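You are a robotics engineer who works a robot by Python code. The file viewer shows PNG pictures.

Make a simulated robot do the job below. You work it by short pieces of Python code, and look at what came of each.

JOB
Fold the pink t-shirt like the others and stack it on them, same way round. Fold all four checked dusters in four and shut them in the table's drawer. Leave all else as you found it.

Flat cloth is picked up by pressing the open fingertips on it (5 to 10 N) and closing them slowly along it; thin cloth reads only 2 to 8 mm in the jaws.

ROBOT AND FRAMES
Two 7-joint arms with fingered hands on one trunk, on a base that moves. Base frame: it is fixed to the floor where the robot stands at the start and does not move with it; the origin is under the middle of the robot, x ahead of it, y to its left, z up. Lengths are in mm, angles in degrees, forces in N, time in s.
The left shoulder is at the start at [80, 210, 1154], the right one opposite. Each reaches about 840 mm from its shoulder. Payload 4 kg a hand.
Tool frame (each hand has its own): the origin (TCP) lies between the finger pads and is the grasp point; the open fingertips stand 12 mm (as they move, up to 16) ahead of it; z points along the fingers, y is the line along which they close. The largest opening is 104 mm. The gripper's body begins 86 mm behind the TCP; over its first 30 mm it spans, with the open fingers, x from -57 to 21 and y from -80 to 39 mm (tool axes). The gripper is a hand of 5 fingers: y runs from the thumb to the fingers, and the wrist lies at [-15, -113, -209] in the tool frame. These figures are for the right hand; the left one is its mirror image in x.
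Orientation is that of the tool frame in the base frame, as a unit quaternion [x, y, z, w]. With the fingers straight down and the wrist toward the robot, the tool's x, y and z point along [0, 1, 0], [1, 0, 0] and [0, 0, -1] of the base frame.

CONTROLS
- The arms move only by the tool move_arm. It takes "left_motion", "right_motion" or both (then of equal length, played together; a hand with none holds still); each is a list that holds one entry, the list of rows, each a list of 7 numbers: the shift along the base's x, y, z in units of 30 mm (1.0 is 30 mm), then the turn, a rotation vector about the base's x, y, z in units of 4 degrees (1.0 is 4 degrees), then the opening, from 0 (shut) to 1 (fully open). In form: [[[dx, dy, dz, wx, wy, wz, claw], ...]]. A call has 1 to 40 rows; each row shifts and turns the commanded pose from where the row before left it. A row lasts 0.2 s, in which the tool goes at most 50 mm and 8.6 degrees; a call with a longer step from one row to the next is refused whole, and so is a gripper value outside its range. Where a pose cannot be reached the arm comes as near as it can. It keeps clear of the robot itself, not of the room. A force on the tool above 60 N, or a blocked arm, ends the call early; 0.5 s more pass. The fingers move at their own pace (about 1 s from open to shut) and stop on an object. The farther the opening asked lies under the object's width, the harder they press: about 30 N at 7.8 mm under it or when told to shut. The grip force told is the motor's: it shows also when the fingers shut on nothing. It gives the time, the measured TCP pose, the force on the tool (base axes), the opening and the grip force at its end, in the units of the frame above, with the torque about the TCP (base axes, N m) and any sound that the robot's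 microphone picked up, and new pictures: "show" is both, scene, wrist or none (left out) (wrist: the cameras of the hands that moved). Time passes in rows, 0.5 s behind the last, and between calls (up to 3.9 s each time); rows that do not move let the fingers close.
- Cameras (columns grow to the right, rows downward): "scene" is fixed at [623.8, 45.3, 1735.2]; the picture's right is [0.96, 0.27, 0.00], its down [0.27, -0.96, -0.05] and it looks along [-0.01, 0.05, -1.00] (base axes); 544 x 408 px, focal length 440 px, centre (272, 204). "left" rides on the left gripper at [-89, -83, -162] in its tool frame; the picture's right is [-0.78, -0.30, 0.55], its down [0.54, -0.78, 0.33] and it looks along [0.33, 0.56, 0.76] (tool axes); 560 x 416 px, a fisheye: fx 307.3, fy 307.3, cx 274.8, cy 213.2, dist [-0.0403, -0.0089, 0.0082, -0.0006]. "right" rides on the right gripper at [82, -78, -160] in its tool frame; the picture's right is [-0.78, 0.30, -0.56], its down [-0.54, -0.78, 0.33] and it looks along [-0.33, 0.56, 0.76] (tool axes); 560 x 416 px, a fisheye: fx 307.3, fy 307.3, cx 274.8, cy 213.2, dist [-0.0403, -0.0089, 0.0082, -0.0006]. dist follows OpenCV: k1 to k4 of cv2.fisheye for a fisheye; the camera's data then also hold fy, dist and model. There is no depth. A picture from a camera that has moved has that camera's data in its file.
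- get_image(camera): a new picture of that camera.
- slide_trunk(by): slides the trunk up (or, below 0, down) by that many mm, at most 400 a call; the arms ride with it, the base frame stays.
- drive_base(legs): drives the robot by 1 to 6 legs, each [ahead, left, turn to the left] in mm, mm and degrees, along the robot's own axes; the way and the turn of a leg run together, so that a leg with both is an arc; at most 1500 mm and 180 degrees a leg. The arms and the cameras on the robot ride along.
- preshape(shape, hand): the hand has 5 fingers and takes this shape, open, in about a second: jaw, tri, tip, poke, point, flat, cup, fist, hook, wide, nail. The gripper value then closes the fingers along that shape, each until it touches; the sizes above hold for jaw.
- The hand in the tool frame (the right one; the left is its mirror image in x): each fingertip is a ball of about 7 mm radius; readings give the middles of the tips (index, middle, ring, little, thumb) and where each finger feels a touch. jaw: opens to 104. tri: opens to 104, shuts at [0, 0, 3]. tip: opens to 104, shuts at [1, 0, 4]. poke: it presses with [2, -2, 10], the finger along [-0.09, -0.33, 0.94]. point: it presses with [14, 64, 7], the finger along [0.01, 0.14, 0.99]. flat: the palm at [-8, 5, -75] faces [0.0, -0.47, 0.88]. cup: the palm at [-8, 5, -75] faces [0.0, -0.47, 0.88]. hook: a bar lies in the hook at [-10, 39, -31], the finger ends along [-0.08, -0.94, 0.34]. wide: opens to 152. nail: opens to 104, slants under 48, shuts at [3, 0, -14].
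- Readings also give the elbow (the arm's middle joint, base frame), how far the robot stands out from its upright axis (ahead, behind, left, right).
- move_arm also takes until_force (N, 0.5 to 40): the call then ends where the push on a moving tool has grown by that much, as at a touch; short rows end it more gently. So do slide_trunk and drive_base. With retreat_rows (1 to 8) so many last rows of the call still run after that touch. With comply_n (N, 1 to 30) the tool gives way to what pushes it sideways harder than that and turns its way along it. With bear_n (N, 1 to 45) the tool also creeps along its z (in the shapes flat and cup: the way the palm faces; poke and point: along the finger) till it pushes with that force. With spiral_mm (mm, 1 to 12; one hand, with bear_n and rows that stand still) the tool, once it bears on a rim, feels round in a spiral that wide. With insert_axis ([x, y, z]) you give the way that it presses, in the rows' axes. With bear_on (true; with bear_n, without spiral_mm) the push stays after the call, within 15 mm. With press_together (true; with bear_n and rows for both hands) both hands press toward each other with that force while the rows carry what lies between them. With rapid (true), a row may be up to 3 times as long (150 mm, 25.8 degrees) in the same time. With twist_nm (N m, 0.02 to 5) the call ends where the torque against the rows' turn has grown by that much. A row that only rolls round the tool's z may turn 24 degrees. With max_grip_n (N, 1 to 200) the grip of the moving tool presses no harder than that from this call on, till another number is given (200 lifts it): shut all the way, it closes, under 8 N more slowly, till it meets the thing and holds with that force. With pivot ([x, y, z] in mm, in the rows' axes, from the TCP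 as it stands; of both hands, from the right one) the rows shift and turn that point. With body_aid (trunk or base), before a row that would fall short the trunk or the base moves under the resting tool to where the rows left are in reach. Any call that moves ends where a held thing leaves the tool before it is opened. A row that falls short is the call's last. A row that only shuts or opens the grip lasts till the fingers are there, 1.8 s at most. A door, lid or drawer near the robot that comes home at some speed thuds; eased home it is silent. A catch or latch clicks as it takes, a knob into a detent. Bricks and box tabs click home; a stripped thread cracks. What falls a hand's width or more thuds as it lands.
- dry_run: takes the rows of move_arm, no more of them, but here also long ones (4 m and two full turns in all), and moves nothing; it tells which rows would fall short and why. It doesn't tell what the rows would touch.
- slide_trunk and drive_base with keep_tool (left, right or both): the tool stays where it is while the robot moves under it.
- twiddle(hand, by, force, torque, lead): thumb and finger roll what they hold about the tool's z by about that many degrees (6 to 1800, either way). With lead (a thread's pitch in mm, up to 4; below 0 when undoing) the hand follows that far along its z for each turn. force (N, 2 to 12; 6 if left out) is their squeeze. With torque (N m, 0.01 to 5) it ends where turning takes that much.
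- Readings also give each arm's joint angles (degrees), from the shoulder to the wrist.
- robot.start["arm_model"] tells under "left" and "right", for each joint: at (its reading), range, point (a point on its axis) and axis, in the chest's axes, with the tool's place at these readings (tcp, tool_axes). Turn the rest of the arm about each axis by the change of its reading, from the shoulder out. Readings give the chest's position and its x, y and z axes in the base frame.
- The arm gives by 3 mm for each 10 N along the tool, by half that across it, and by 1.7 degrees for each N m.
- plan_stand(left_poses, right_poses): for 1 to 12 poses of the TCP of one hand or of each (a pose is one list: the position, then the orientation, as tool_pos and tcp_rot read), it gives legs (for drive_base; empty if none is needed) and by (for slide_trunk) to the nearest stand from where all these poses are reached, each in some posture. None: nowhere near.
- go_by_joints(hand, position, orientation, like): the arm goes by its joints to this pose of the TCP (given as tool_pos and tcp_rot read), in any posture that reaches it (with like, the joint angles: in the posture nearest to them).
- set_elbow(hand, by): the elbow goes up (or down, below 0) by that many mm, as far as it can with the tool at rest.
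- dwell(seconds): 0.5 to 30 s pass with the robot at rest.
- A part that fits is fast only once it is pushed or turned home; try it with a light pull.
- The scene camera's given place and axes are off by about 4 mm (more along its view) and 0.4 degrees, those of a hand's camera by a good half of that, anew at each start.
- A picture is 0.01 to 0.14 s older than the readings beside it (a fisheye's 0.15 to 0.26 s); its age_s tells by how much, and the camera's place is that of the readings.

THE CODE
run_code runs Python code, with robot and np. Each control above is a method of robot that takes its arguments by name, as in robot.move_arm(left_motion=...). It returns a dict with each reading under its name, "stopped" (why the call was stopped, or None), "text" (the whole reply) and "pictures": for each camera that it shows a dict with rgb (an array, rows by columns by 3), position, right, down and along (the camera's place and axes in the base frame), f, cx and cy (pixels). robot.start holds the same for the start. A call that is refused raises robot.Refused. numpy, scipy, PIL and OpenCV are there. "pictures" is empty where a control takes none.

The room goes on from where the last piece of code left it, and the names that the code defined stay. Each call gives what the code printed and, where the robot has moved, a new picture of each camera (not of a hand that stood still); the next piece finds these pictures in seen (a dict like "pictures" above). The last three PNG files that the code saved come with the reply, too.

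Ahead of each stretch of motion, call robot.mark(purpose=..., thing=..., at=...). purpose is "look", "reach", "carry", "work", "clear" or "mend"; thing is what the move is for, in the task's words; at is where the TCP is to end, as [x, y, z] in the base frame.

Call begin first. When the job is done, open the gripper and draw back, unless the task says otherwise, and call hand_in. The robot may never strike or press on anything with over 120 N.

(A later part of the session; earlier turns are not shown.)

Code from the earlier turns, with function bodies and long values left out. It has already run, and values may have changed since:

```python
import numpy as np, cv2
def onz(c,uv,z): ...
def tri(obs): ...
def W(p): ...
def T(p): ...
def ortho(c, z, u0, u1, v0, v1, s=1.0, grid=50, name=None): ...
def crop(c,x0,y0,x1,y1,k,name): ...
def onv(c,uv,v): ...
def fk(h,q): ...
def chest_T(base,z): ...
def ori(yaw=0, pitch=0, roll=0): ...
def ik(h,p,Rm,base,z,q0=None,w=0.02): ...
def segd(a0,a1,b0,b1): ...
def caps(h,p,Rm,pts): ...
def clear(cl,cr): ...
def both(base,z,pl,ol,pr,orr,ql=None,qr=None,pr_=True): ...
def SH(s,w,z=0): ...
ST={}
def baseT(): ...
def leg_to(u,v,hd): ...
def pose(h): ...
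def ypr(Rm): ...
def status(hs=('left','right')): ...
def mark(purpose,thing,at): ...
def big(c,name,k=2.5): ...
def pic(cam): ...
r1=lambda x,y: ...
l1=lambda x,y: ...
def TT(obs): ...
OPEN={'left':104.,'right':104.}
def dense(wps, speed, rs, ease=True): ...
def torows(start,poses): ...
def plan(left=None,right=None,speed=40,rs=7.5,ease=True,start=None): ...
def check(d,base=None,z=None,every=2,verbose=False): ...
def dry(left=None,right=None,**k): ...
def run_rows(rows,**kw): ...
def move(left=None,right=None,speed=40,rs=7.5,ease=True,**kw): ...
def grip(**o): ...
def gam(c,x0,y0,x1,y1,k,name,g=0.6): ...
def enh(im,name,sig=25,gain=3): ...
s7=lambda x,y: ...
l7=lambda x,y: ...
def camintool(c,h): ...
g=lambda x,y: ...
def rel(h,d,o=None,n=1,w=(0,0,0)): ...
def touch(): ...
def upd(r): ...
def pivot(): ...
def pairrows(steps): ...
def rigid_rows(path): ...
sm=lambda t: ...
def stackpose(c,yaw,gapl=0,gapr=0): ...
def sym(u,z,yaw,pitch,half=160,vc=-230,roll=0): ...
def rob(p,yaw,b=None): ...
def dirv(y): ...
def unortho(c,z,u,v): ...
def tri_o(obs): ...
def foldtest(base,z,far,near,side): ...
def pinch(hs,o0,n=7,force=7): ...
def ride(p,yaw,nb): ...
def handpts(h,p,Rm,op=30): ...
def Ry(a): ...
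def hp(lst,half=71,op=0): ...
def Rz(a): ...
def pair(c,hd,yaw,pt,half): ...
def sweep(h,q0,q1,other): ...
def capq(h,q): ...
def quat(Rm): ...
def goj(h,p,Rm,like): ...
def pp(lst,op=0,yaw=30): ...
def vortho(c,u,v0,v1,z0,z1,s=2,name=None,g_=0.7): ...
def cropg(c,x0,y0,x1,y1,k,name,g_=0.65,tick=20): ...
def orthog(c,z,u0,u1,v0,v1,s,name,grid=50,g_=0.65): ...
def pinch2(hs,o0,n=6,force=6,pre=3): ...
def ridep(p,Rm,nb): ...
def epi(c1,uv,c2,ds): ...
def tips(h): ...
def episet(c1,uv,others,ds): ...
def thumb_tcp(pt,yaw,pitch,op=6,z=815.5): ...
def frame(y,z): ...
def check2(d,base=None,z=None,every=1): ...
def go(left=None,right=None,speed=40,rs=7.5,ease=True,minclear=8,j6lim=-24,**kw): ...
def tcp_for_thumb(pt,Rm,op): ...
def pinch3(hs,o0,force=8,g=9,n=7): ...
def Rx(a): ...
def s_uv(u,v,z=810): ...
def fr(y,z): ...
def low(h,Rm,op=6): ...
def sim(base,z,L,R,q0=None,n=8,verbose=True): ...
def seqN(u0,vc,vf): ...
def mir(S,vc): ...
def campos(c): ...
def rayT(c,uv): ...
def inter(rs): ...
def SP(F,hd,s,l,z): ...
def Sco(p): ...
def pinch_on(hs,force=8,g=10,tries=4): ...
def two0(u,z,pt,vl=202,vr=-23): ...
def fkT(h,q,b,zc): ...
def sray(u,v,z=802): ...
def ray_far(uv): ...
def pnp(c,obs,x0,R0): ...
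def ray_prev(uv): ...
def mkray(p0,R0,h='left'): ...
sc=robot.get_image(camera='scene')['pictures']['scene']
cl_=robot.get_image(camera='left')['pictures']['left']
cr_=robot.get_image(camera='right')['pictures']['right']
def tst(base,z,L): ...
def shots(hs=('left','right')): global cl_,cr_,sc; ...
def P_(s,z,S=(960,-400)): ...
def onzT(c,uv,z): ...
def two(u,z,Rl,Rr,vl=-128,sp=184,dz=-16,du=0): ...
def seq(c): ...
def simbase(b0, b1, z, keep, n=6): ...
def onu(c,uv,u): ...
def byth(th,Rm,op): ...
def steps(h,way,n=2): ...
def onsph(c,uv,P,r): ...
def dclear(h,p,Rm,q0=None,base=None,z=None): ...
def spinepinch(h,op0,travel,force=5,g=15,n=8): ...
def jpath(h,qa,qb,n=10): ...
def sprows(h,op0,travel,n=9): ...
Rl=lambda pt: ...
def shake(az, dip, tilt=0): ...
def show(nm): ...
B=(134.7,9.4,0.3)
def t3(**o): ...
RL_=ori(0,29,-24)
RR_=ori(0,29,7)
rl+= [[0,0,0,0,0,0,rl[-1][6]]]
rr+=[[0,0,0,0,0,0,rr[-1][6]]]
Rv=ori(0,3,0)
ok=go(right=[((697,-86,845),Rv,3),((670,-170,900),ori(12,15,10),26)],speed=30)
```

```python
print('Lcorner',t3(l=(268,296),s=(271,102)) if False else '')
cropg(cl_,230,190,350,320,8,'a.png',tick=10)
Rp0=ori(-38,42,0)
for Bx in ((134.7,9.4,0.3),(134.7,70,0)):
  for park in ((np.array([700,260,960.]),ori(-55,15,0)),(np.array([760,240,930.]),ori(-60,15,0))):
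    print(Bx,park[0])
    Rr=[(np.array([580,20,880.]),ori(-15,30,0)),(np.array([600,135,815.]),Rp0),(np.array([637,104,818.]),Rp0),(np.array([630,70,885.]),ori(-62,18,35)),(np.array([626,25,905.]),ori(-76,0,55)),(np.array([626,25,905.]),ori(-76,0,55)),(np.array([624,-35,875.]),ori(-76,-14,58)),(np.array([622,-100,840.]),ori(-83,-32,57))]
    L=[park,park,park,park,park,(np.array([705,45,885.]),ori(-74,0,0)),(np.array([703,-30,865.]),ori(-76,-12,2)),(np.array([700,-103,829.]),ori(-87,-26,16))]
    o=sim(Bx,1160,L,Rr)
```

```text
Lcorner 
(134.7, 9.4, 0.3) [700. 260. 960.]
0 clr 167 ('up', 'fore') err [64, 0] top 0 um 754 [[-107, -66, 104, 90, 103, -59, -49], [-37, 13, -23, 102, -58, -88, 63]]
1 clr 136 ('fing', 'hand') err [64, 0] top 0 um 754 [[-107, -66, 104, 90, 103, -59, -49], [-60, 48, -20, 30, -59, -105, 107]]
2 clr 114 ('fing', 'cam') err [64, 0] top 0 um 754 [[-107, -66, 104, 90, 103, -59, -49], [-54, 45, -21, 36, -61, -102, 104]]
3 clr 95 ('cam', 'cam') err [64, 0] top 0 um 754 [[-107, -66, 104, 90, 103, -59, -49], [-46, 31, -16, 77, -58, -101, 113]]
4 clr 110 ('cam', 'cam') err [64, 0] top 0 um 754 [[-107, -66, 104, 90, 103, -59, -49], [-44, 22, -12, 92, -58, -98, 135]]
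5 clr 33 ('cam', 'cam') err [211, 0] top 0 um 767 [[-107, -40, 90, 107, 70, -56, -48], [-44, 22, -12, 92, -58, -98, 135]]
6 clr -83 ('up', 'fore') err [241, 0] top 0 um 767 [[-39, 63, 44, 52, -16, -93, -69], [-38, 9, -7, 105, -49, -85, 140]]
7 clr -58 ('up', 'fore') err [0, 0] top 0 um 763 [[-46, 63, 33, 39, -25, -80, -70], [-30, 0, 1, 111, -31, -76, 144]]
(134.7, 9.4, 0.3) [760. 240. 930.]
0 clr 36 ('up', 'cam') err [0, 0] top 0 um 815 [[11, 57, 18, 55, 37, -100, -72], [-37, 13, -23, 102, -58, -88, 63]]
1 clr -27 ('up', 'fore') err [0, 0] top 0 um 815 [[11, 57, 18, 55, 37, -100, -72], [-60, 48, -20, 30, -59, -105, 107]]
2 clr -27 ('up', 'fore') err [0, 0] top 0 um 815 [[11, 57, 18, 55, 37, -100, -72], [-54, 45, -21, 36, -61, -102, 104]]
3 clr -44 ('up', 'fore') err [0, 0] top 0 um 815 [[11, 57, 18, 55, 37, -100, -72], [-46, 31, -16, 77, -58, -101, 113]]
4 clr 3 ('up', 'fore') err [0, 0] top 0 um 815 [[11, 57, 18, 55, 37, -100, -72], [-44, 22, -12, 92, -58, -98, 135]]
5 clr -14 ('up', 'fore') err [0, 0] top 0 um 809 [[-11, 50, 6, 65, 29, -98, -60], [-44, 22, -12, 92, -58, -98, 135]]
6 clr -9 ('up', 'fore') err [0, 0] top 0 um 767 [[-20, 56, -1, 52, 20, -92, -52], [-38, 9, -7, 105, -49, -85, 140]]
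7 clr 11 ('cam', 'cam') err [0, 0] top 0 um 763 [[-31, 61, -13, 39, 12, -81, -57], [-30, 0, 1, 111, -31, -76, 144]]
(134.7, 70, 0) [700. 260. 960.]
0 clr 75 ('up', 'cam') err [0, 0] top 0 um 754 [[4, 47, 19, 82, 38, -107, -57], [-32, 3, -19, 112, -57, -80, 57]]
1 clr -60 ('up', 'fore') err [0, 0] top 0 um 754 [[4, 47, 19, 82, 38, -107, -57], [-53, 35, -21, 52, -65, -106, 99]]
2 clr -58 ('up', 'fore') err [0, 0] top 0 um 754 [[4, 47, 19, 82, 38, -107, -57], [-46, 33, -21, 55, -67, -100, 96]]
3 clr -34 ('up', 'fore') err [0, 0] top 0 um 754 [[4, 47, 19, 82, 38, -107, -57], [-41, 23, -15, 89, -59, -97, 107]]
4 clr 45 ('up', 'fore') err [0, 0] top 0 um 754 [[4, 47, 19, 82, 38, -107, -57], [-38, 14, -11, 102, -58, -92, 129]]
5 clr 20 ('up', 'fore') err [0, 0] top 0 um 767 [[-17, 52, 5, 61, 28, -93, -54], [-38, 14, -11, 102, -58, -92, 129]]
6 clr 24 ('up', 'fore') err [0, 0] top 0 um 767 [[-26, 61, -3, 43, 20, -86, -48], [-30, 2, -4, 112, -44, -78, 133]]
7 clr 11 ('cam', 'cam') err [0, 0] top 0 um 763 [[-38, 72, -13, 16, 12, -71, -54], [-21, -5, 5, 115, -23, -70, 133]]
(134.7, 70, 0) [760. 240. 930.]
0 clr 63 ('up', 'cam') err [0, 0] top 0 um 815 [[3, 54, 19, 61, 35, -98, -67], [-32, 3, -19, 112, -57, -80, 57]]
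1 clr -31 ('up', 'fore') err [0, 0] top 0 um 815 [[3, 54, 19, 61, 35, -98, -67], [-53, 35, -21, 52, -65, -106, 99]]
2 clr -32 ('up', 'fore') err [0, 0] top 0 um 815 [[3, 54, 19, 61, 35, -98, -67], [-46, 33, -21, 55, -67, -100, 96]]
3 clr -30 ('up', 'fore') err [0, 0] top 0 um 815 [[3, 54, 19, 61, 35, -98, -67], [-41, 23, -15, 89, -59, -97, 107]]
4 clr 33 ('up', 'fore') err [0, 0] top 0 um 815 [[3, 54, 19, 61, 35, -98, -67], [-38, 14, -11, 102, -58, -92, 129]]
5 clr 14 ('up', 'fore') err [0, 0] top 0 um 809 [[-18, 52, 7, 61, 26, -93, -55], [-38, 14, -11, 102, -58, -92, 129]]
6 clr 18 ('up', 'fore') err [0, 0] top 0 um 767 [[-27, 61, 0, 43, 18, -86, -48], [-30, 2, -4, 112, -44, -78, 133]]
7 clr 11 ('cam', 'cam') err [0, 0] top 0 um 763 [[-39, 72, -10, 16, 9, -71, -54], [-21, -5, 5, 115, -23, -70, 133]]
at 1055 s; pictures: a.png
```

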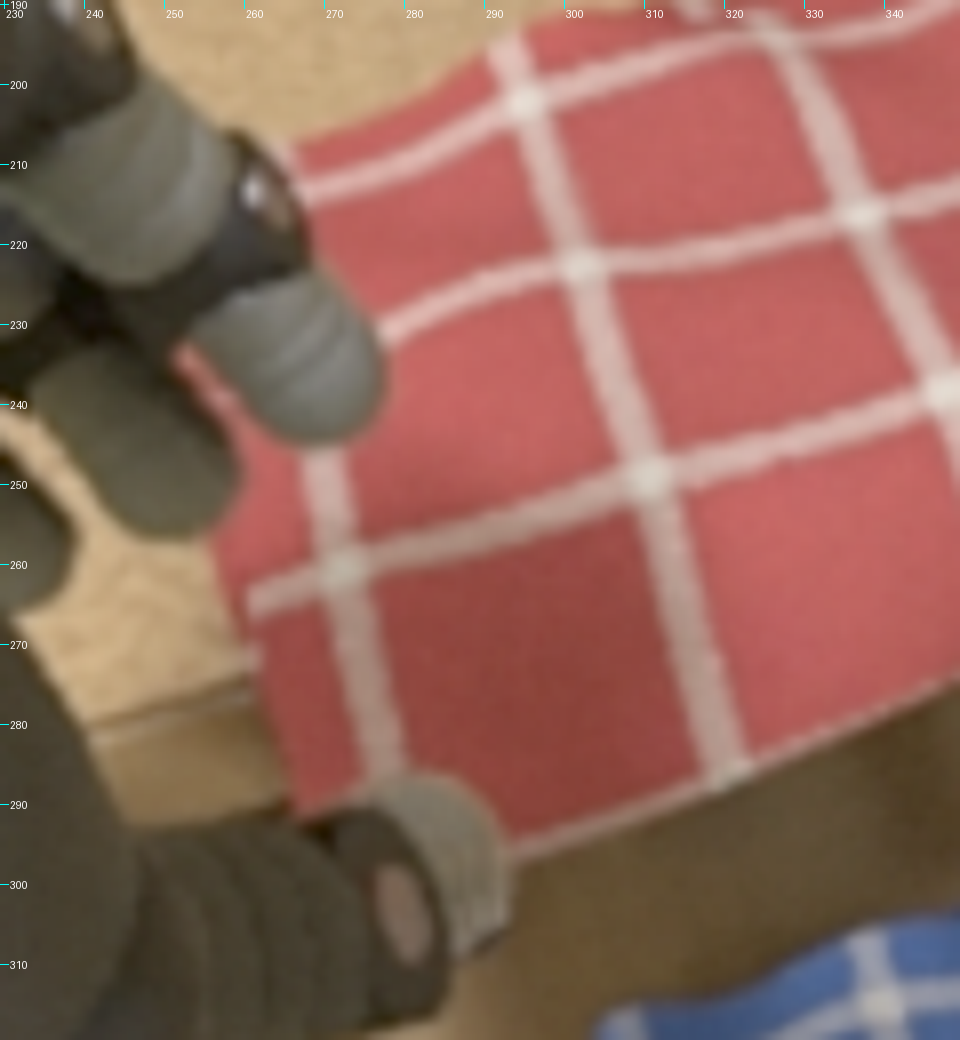

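```python
for Bx,cz in (((134.7,9.4,0.3),1160),((134.7,9.4,0.3),1113)):
  for yw in (-50,-62):
    Rp0=ori(yw,42,0)
    pre=np.array([598,150,815.])
    qb,e1,e2=ik('left',pre,Rp0,Bx,cz,np.array([20,20,-20,105,80,-60,-70.]))[:3]
    print(cz,yw,np.round(qb),e1)
    rl=90+yw
    L=[(pre,Rp0),(np.array([634,104,818.]),Rp0),(np.array([630,70,885.]),ori(-72,20,rl*.6)),(np.array([626,25,905.]),ori(-82,0,rl*.9)),(np.array([626,25,905.]),ori(-82,0,rl*.9)),(np.array([624,-35,875.]),ori(-84,-14,rl*.9)),(np.array([622,-100,840.]),ori(-86,-28,rl*.9))]
    park=(np.array([720,-120,930.]),ori(70,20,0))
    Rr=[park,park,park,park,(np.array([708,45,885.]),ori(82,0,0)),(np.array([706,-30,865.]),ori(84,15,0)),(np.array([704,-103,829.]),ori(86,30,0))]
    o=sim(Bx,cz,L,Rr,q0={'left':np.array(qb),'right':np.array(ST['right_joint angles'],float)})
```

```text
1160 -50 [ 32.  -0.  -8.  93.  78. -75. -84.] 0.003223045608779447
0 clr 269 ('fing', 'fing') err [0, 0] top 0 um 775 [[32, 0, -8, 93, 78, -75, -84], [6, 48, 11, 68, 50, -100, -67]]
1 clr 215 ('hand', 'fing') err [0, 0] top 0 um 775 [[26, 4, -14, 90, 77, -63, -80], [6, 48, 11, 68, 50, -100, -67]]
2 clr 156 ('hand', 'hand') err [0, 0] top 0 um 775 [[18, 14, -22, 107, 46, -72, -65], [6, 48, 11, 68, 50, -100, -67]]
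3 clr 106 ('hand', 'hand') err [0, 0] top 0 um 775 [[8, 24, -32, 109, 25, -80, -60], [6, 48, 11, 68, 50, -100, -67]]
4 clr 17 ('hand', 'cam') err [0, 0] top 0 um 775 [[8, 24, -32, 109, 25, -80, -60], [-13, 55, -4, 54, 36, -92, -59]]
5 clr 19 ('hand', 'cam') err [0, 0] top 0 um 769 [[-5, 33, -39, 97, 14, -84, -50], [-3, 47, 5, 58, 49, -95, -75]]
6 clr 25 ('hand', 'hand') err [0, 0] top 0 um 765 [[-20, 44, -43, 77, 10, -85, -44], [8, 46, 11, 43, 58, -100, -96]]
1160 -62 [ 34.   9. -12.  84.  81. -86. -87.] 0.003910432900888237
0 clr 268 ('fing', 'fing') err [0, 0] top 0 um 775 [[34, 9, -12, 84, 81, -86, -87], [6, 48, 11, 68, 50, -100, -67]]
1 clr 213 ('hand', 'fing') err [0, 0] top 0 um 775 [[27, 13, -15, 80, 81, -75, -84], [6, 48, 11, 68, 50, -100, -67]]
2 clr 155 ('hand', 'hand') err [0, 0] top 0 um 775 [[20, 19, -24, 103, 51, -77, -61], [6, 48, 11, 68, 50, -100, -67]]
3 clr 100 ('hand', 'hand') err [0, 0] top 0 um 775 [[10, 32, -34, 103, 36, -87, -53], [6, 48, 11, 68, 50, -100, -67]]
4 clr 12 ('hand', 'cam') err [0, 0] top 0 um 775 [[10, 32, -34, 103, 36, -87, -53], [-13, 55, -4, 54, 36, -92, -59]]
5 clr 13 ('hand', 'hand') err [0, 0] top 0 um 769 [[-3, 41, -41, 91, 26, -89, -44], [-3, 47, 5, 58, 49, -95, -75]]
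6 clr 13 ('hand', 'hand') err [0, 0] top 0 um 765 [[-19, 51, -45, 69, 22, -89, -39], [8, 46, 11, 43, 58, -100, -96]]
1113 -50 [ 32.   2.  -9. 100.  76. -77. -75.] 0.002807162654391985
0 clr 269 ('fing', 'fing') err [0, 0] top 0 um 775 [[32, 2, -9, 100, 76, -77, -75], [6, 52, 10, 69, 50, -104, -62]]
1 clr 215 ('hand', 'fing') err [0, 0] top 0 um 775 [[26, 6, -14, 97, 73, -65, -71], [6, 52, 10, 69, 50, -104, -62]]
2 clr 156 ('hand', 'hand') err [0, 0] top 0 um 775 [[18, 21, -23, 111, 46, -78, -57], [6, 52, 10, 69, 50, -104, -62]]
3 clr 106 ('hand', 'hand') err [0, 0] top 0 um 775 [[8, 33, -34, 111, 29, -87, -53], [6, 52, 10, 69, 50, -104, -62]]
4 clr 17 ('hand', 'cam') err [0, 0] top 0 um 775 [[8, 33, -34, 111, 29, -87, -53], [-13, 60, -4, 56, 38, -97, -55]]
5 clr 19 ('hand', 'cam') err [0, 0] top 0 um 769 [[-4, 41, -41, 99, 19, -90, -46], [-3, 51, 4, 61, 49, -99, -70]]
6 clr 25 ('hand', 'hand') err [0, 0] top 0 um 765 [[-19, 51, -46, 79, 15, -92, -42], [7, 48, 11, 50, 59, -104, -88]]
1113 -62 [ 35.  11. -12.  91.  80. -87. -78.] 0.0032531668771939187
0 clr 268 ('fing', 'fing') err [0, 0] top 0 um 775 [[35, 11, -12, 91, 80, -87, -78], [6, 52, 10, 69, 50, -104, -62]]
1 clr 213 ('hand', 'fing') err [0, 0] top 0 um 775 [[28, 14, -16, 88, 80, -77, -75], [6, 52, 10, 69, 50, -104, -62]]
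2 clr 155 ('hand', 'hand') err [0, 0] top 0 um 775 [[21, 26, -25, 106, 52, -82, -53], [6, 52, 10, 69, 50, -104, -62]]
3 clr 100 ('hand', 'hand') err [0, 0] top 0 um 775 [[10, 41, -34, 104, 40, -92, -47], [6, 52, 10, 69, 50, -104, -62]]
4 clr 12 ('hand', 'cam') err [0, 0] top 0 um 775 [[10, 41, -34, 104, 40, -92, -47], [-13, 60, -4, 56, 38, -97, -55]]
5 clr 13 ('hand', 'hand') err [0, 0] top 0 um 769 [[-2, 49, -42, 92, 31, -94, -40], [-3, 51, 4, 61, 49, -99, -70]]
6 clr 13 ('hand', 'hand') err [0, 0] top 0 um 765 [[-18, 57, -47, 72, 27, -94, -37], [7, 48, 11, 50, 59, -104, -88]]
at 1055 s; pictures: none, as the robot has not moved
```

```python
cropg(sc,260,88,335,168,12,'a.png',tick=5)
cropg(cr_,0,105,110,245,8,'b.png',tick=10)
print('corner',t3(l=(266,292),s=(269.5,101.5)))
print('t7 x s3',t3(l=(272,260.5),s=(283,105)))
print('t6 fold',t3(l=(320,286),s=(271,124)))
print('t6 x s3',t3(l=(310,249),s=(283,123)))
```

```text
corner (array([612.8, 126.1, 798.9]), [1.7, 1.7])
t7 x s3 (array([641.3, 114.3, 807.6]), [1.2, 1.2])
t6 fold (array([614.2,  78.9, 782.9]), [0.1, 0.1])
t6 x s3 (array([640.1,  75.9, 807.8]), [1.8, 1.8])
at 1055 s; pictures: a.png, b.png
```

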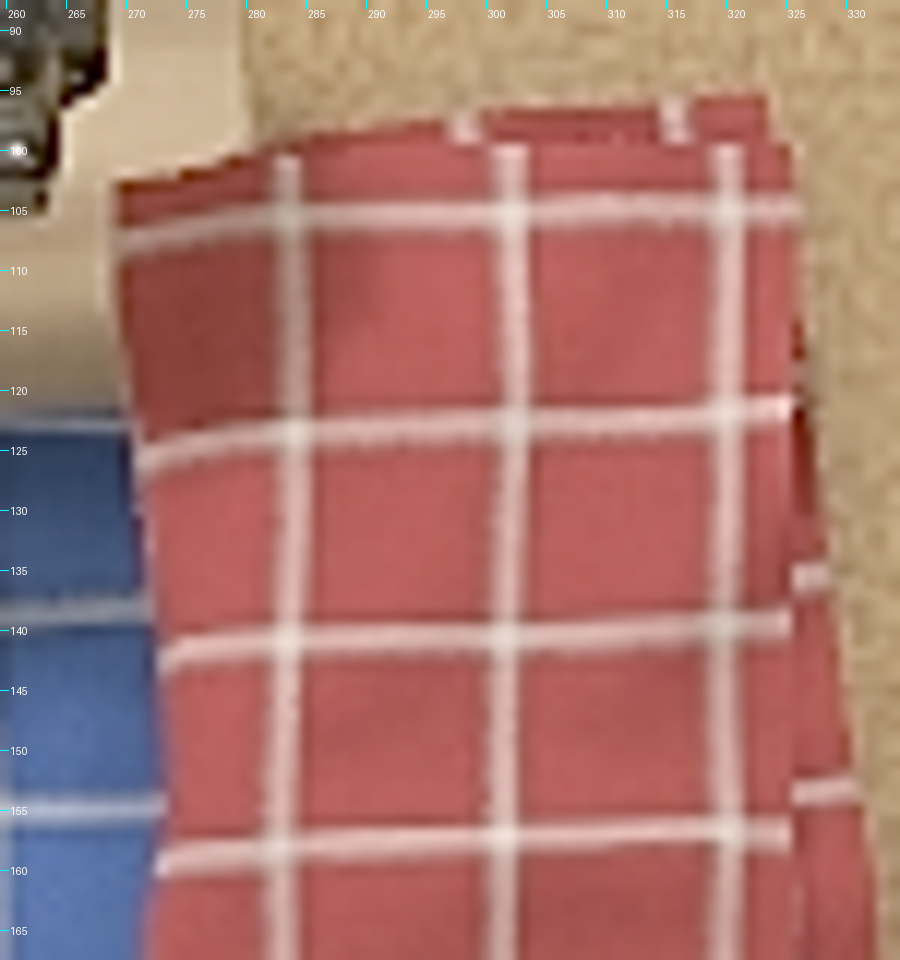

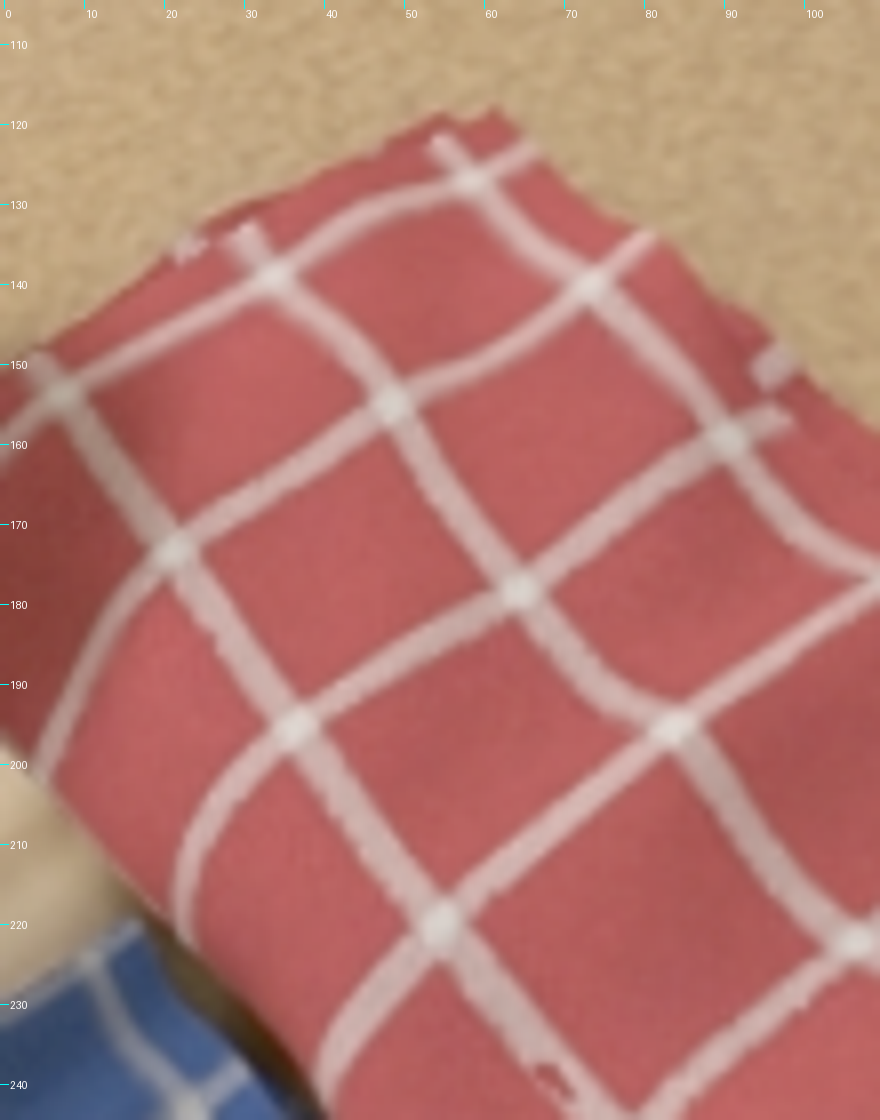

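```python
Rp0=ori(-48,42,0)
SC=[byth(np.array(t,float),Rp0,o) for t,o in (((594,160,800),62),((606,140,767),76),((619,116,766),77),((623,113,780),58),((624,111,795),36),((624,110,806),16),((625,109,812),4))]
for p,_,o in SC: print(np.round(p),o)
pre=np.array([596,140,865.])
qa=np.array(ST['left_joint angles'],float)
qb=ik('left',pre,Rp0,B,1160,np.array([35,8,-20,100,70,-70,-70.]))[0]
print(np.round(qb)); jpath('left',qa,np.array(qb),8)
for p,_,o in SC[1:3]+SC[-1:]: print(dclear('left',p,Rp0,q0=np.array(qb)))
```

```text
[612. 140. 828.] 62
[627. 116. 800.] 76
[641.  92. 799.] 77
[640.  94. 807.] 58
[635.  98. 814.] 36
[630. 103. 819.] 16
[628. 105. 821.] 4
[ 38.  -1. -17. 103.  74. -73. -73.]
0.0 [569. 106. 872.] [136. 276. 875.] {'drawer': (73, 'fing'), 'table': (49, 'fing')}
0.1 [564. 106. 849.] [134. 259. 872.] {'drawer': (50, 'fing'), 'table': (45, 'fing')}
0.2 [560. 103. 834.] [137. 244. 870.] {'drawer': (35, 'fing'), 'table': (46, 'fing')}
0.4 [560. 101. 826.] [142. 230. 868.] {'drawer': (28, 'fing'), 'table': (42, 'hand')}
0.5 [563. 101. 825.] [150. 220. 866.] {'drawer': (27, 'fing'), 'table': (38, 'hand')}
0.6 [569. 103. 830.] [160. 212. 864.] {'drawer': (31, 'fing'), 'table': (34, 'fing')}
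0.8 [578. 110. 838.] [170. 208. 863.] {'drawer': (40, 'fing'), 'table': (26, 'fing')}
0.9 [587. 123. 850.] [180. 207. 861.] {'drawer': (53, 'fing'), 'table': (19, 'fing')}
1.0 [596. 140. 865.] [189. 209. 860.] {'drawer': (69, 'fing'), 'table': (21, 'fing')}
({'front': (47, 'fore'), 'Lwall': (77, 'fore'), 'Rwall': (161, 'fing'), 'table': (-25, 'fing')}, [34, 1, -20, 88, 78, -63, -84], 0)
({'front': (46, 'fore'), 'Lwall': (86, 'fore'), 'Rwall': (137, 'fing'), 'table': (-28, 'fing')}, [31, 3, -23, 87, 78, -57, -83], 0)
({'front': (55, 'fore'), 'Lwall': (97, 'fore'), 'Rwall': (156, 'fing'), 'table': (-6, 'fing')}, [33, 1, -21, 92, 76, -62, -79], 0)
at 1055 s; pictures: none, as the robot has not moved
```

```python
pre=np.array([588,150,880.])
qb=ik('left',pre,Rp0,B,1160,np.array([45,8,-25,100,70,-70,-70.]))[0]
mark('mend','red duster',SC[2][0])
goj('left',pre,Rp0,[float(x) for x in qb]); status(['left'])
park=(np.array([720,-110,930.]),ori(70,22,0),34)
ok=go(left=[((602,146,838),Rp0,60),SC[1],SC[2]],right=[((690,-150,920),ori(35,18,6),30),((710,-125,928),ori(58,21,2),34),park],speed=22,rs=7.5)
status(); shots()
cropg(cl_,200,160,380,400,5,'a.png',tick=20)
```

```text
>> stops so far: 1
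t 1058.7 stopped None base [134.7   9.4   0.3] chest z 1159.5
  left [588.  149.8 880.6] ypr [-47.8  41.8   0.1] w 28.7 g 0.0 F [ 3.4 -1.9 -0.6] q [ 42  -2 -17 108  74 -76 -71] elb [189.4 207.  860. ]
rows 9 clear (197, ('hand', 'fing'), 8) j6max {'left': -57, 'right': -82} err 0 shelf top 0 umax 775 vmin -342 zlow 805 {'left': [33, 3, -25, 87, 78, -57, -83], 'right': [6, 46, 8, 69, 53, -98, -66]}
  >> left joints allow a turn about the tool's z of: [280.0, -150.0] | right joints allow a turn about the tool's z of: [250.0, -110.0] | stops so far: 1
t 1061.0 stopped None base [134.7   9.4   0.3] chest z 1159.5
  left [640.1  91.8 798.2] ypr [-48.2  41.7  -0.1] w 77.7 g 0.0 F [ 1.7 -1.1 -0.3] q [ 33   2 -24  88  77 -58 -83] elb [203.4 224.6 859. ]
  right [ 720.1 -110.4  930. ] ypr [70.4 21.9 -0.1] w 32.8 g 0.0 F [-1.1  3.1 -0.6] q [  7  46   8  71  54 -99 -66] elb [ 417. -219.  935.]
at 1061 s; pictures: scene, right, left, l.png, r.png, a.png
```

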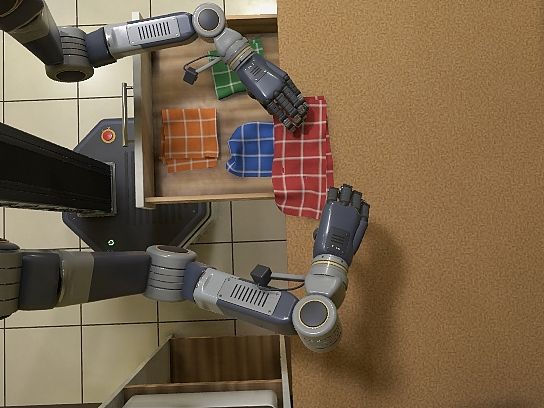

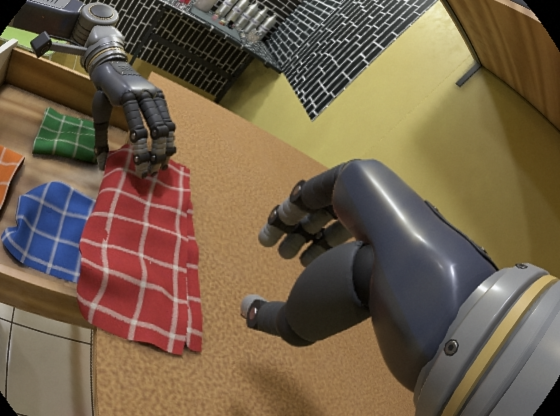

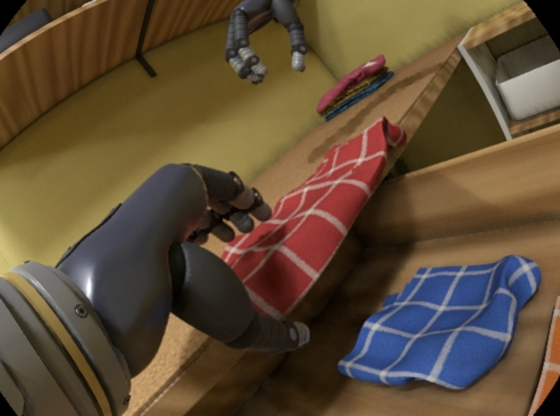

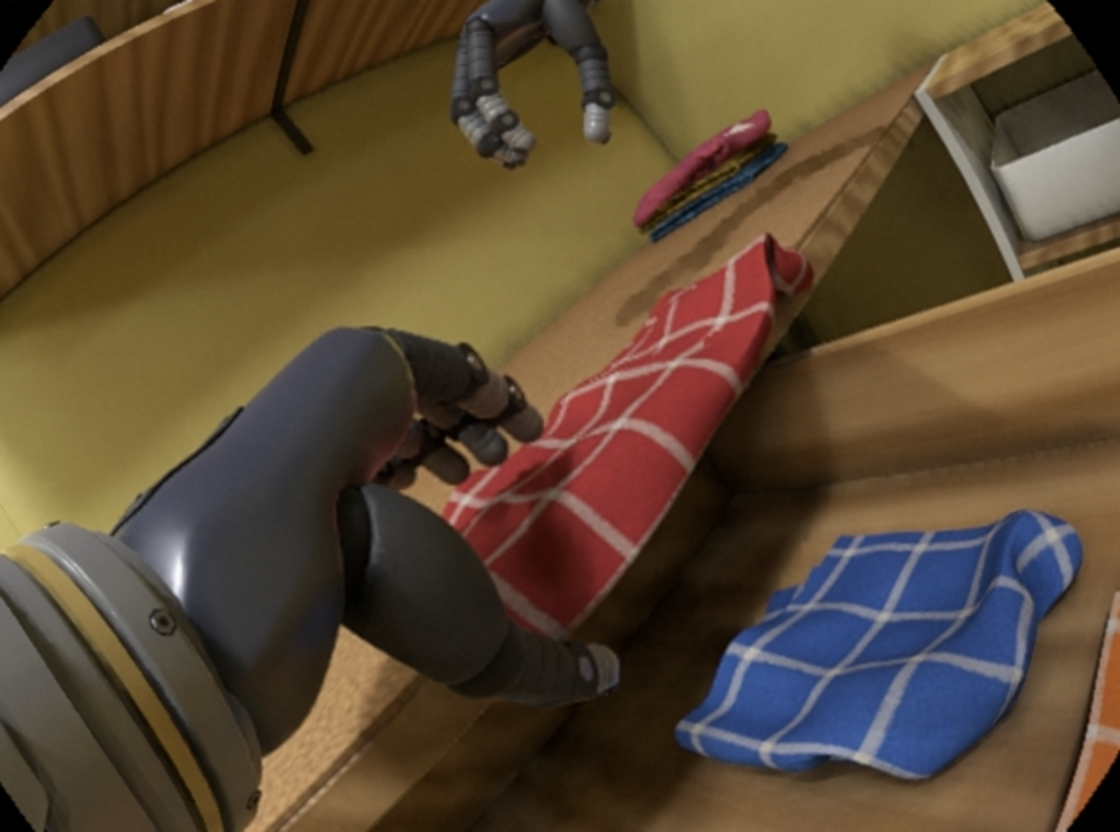

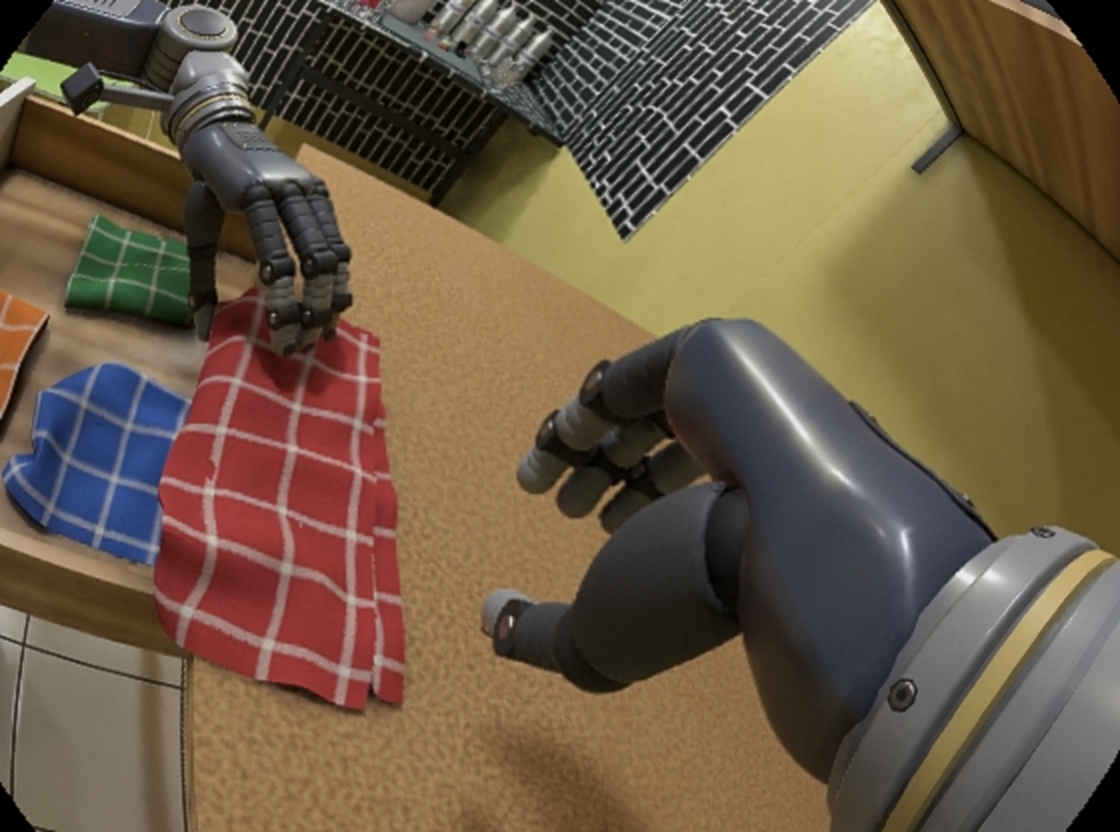

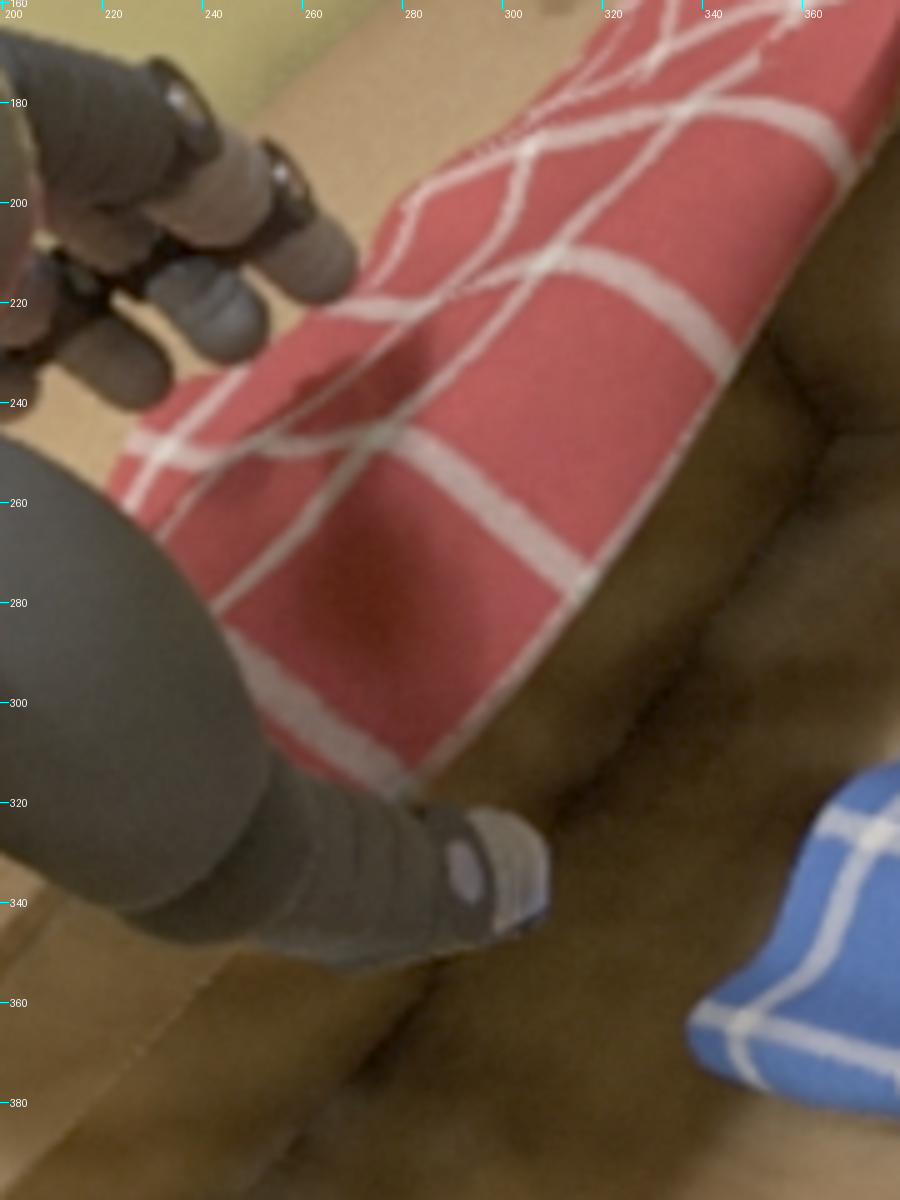

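```python
cropg(cr_,80,120,180,220,10,'a.png',tick=10)
print('thumb',tips('left'))
print('t7 fold',t3(l=(280,318),r=(104,168)),'t6 fold',t3(l=(316,278),r=(98,190)), t3(l=(316,278),s=(271,126)))
print('t6 s3',t3(l=(276,247),r=(118,191)))
for u in (605,611,617): print(onu(cl_,(280,318),u))
```

```text
thumb [array([659.8,  61. , 824.9]), array([672.4,  72.1, 824.8]), array([684.7,  84.1, 828.1]), array([688.5, 100.2, 839.8]), array([617.8, 116.3, 764.7])]
t7 fold (array([621.1, 111. , 772.1]), [6.4, 6.4]) t6 fold (array([623. ,  72.5, 769.1]), [7.0, 7.0]) (array([615.8,  78.6, 777.7]), [3.4, 3.4])
t6 s3 (array([647.9,  65.6, 792.8]), [11.6, 11.6])
[605.  120.2 786.7]
[611.  118.5 783.5]
[617.  116.8 780.3]
at 1061 s; pictures: a.png
```

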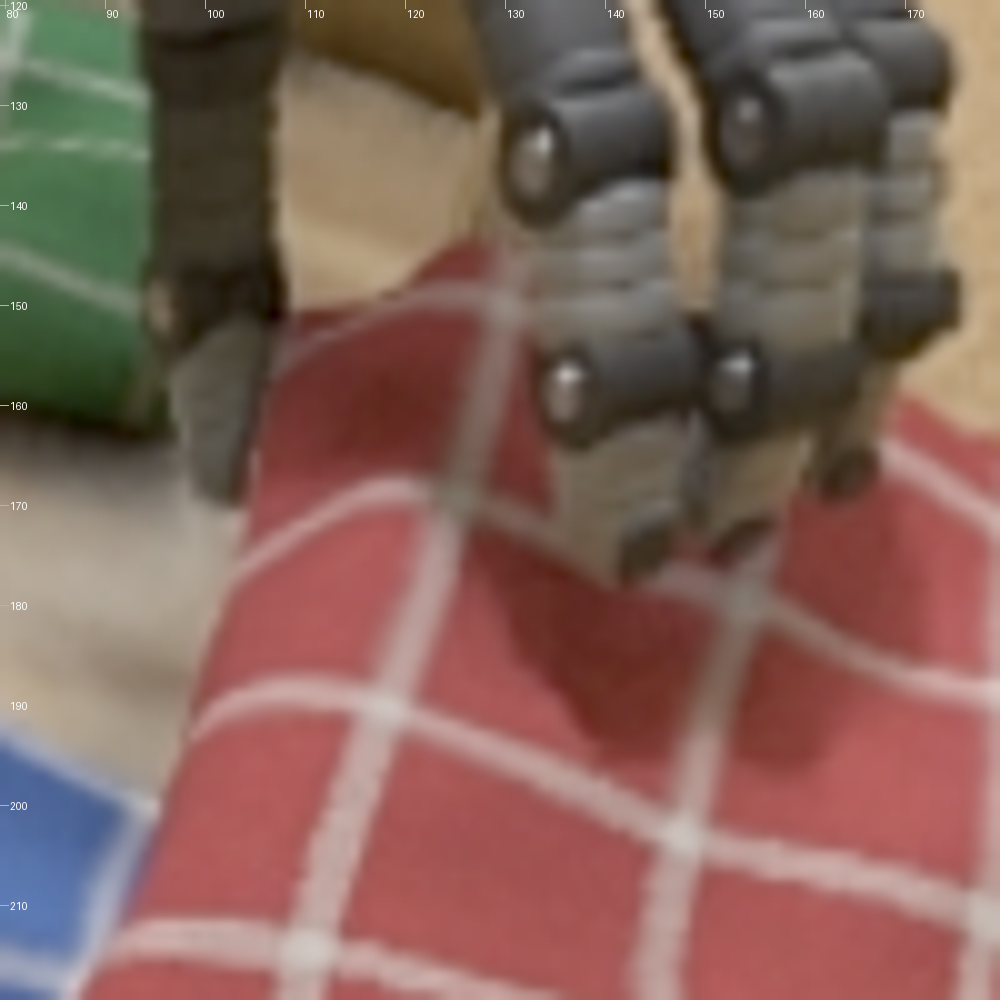

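```python
SC=[byth(np.array(t,float),Rp0,o) for t,o in (((626.5,117,761),80),((626.5,115,776),64),((626.5,111,792),42),((625.5,108,805),18),((625.5,107,812),4))]
mark('mend','red duster',SC[-1][0])
rows=steps('left',SC,2); rows+= [[0,0,0,0,0,0,0]]*2
upd(robot.move_arm(left_motion=[rows],max_grip_n=15,show='none')); OPEN['left']=0
status(['left']); shots()
cropg(cl_,200,160,380,400,5,'a.png',tick=20)
cropg(cr_,80,110,200,230,8,'b.png',tick=10)
```

```text
t 1064.1 stopped None base [134.7   9.4   0.3] chest z 1159.5
  left [630.  103.2 820.7] ypr [-48.2  41.8  -0. ] w 2.1 g 15.6 F [ 2.5 -2.3 -0.3] q [ 34   1 -23  94  75 -62 -79] elb [198.7 219.8 859. ]
at 1064 s; pictures: scene, left, r.png, a.png, b.png
```

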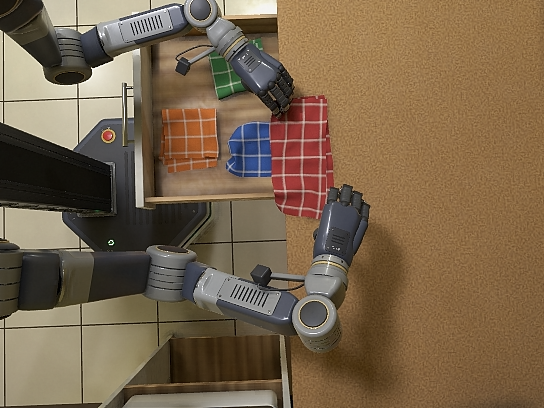

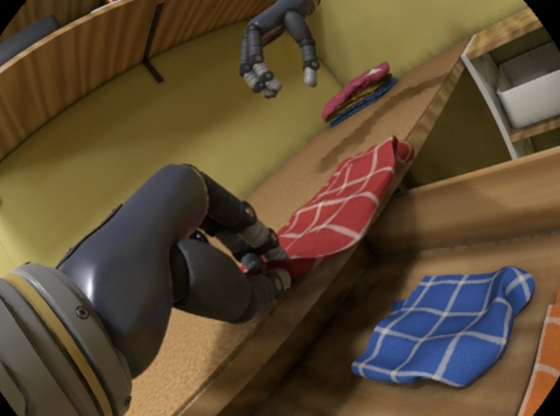

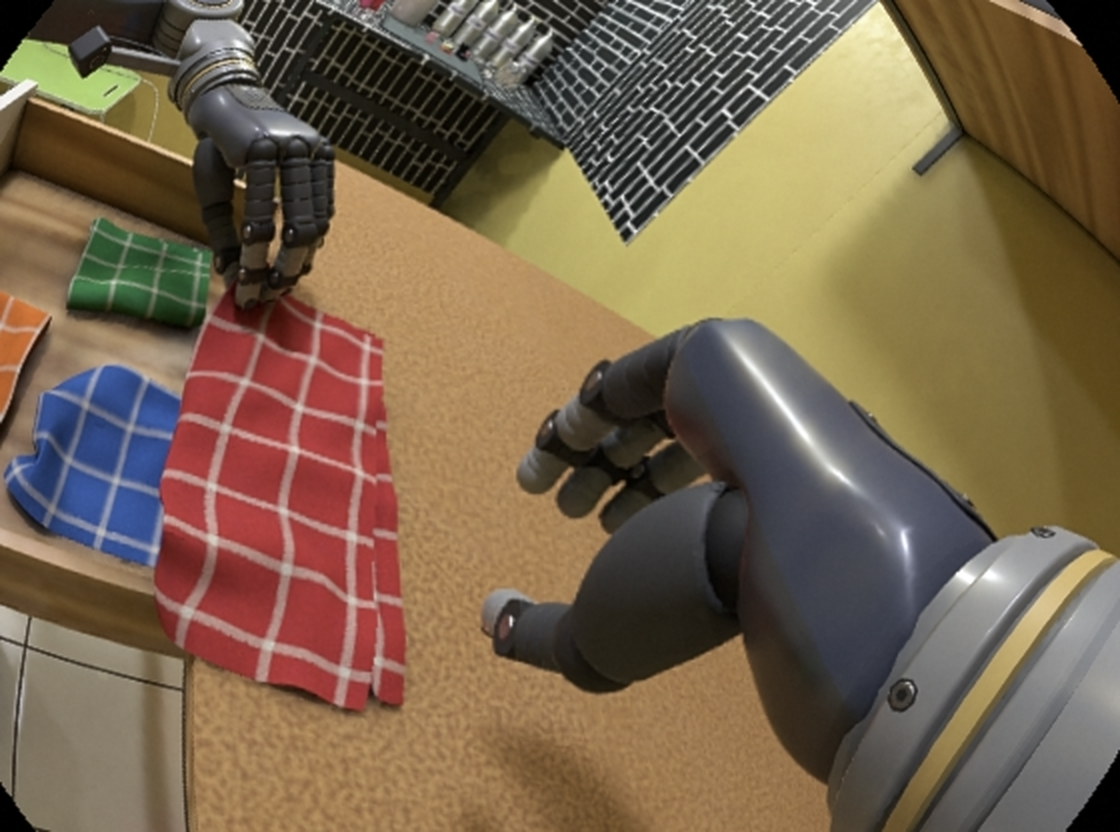

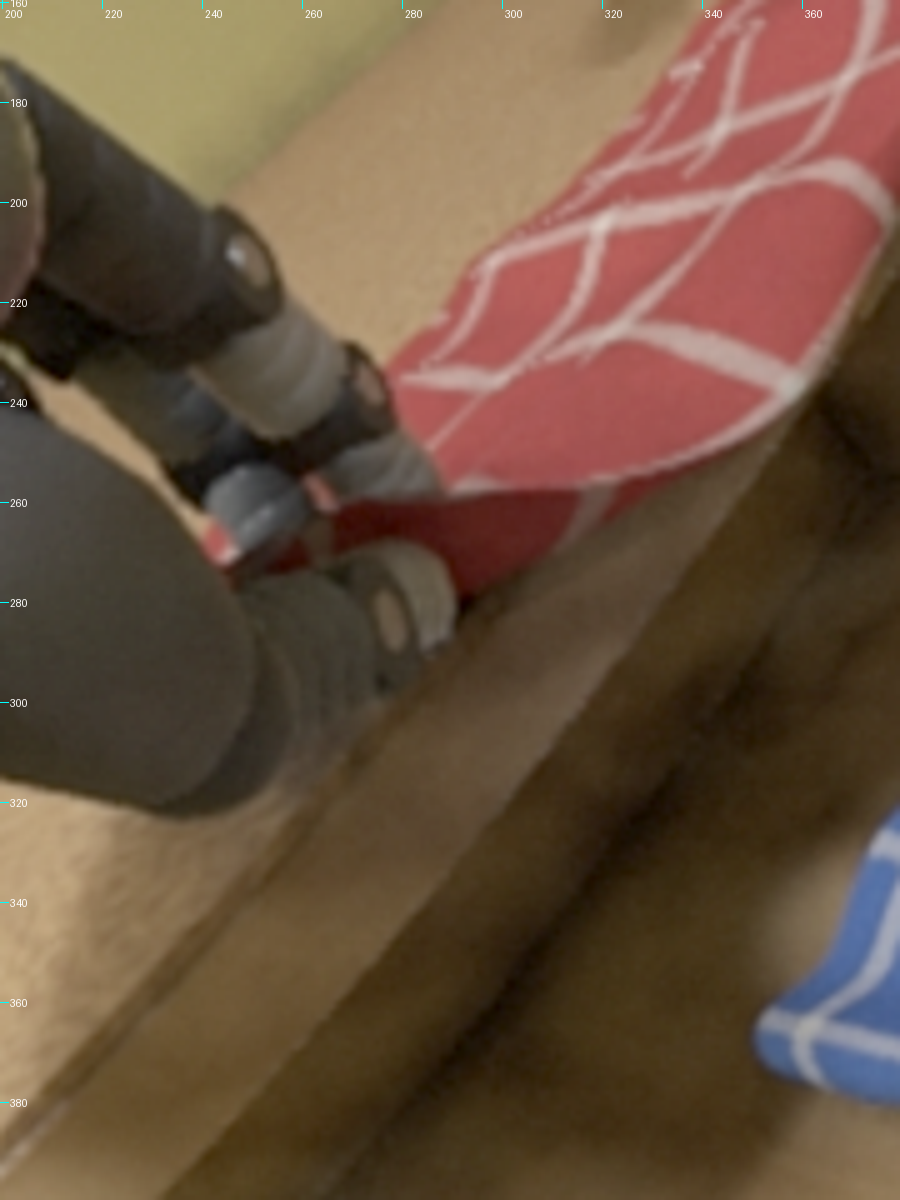

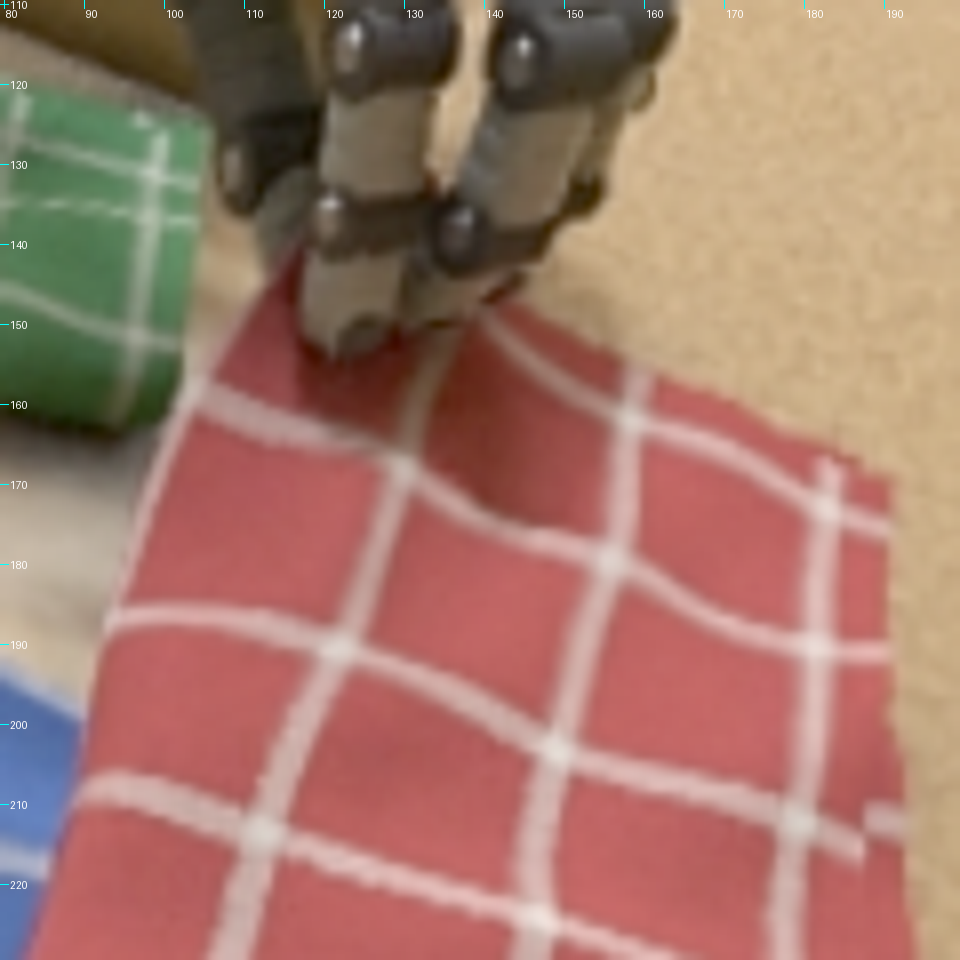

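```python
mark('mend','red duster',(630,38,898))
ok=go(left=[((630,92,850),ori(-60,32,15),0),((630,68,880),ori(-72,20,33),0),((630,38,898),ori(-82,8,48),0)],speed=18,rs=6)
status(); shots()
cropg(cr_,60,110,260,330,5,'a.png',tick=10)
cropg(sc,255,90,355,200,9,'b.png',tick=10)
```

```text
rows 11 clear (121, ('hand', 'hand'), 10) j6max {'left': -60} err 0 shelf top 0 umax 664 vmin -15 zlow 835 {'left': [19, 9, -38, 114, 26, -60, -74]}
  >> left joints allow a turn about the tool's z of: [240.0, -60.0] | stops so far: 1
t 1067.5 stopped None base [134.7   9.4   0.3] chest z 1159.7
  left [629.3  38.8 897.6] ypr [-82.4   8.2  48.1] w 2.0 g 15.0 F [ 2.1 -1.7 -0.5] q [ 23   8 -43 115  26 -60 -74] elb [235.4 245.8 861. ]
  right [ 720.4 -110.8  930.1] ypr [70.2 22.   0. ] w 32.8 g 0.0 F [-1.4  3.2 -0.9] q [  7  45   8  71  54 -99 -66] elb [ 417. -219.  935.]
at 1068 s; pictures: scene, left, r.png, a.png, b.png
```

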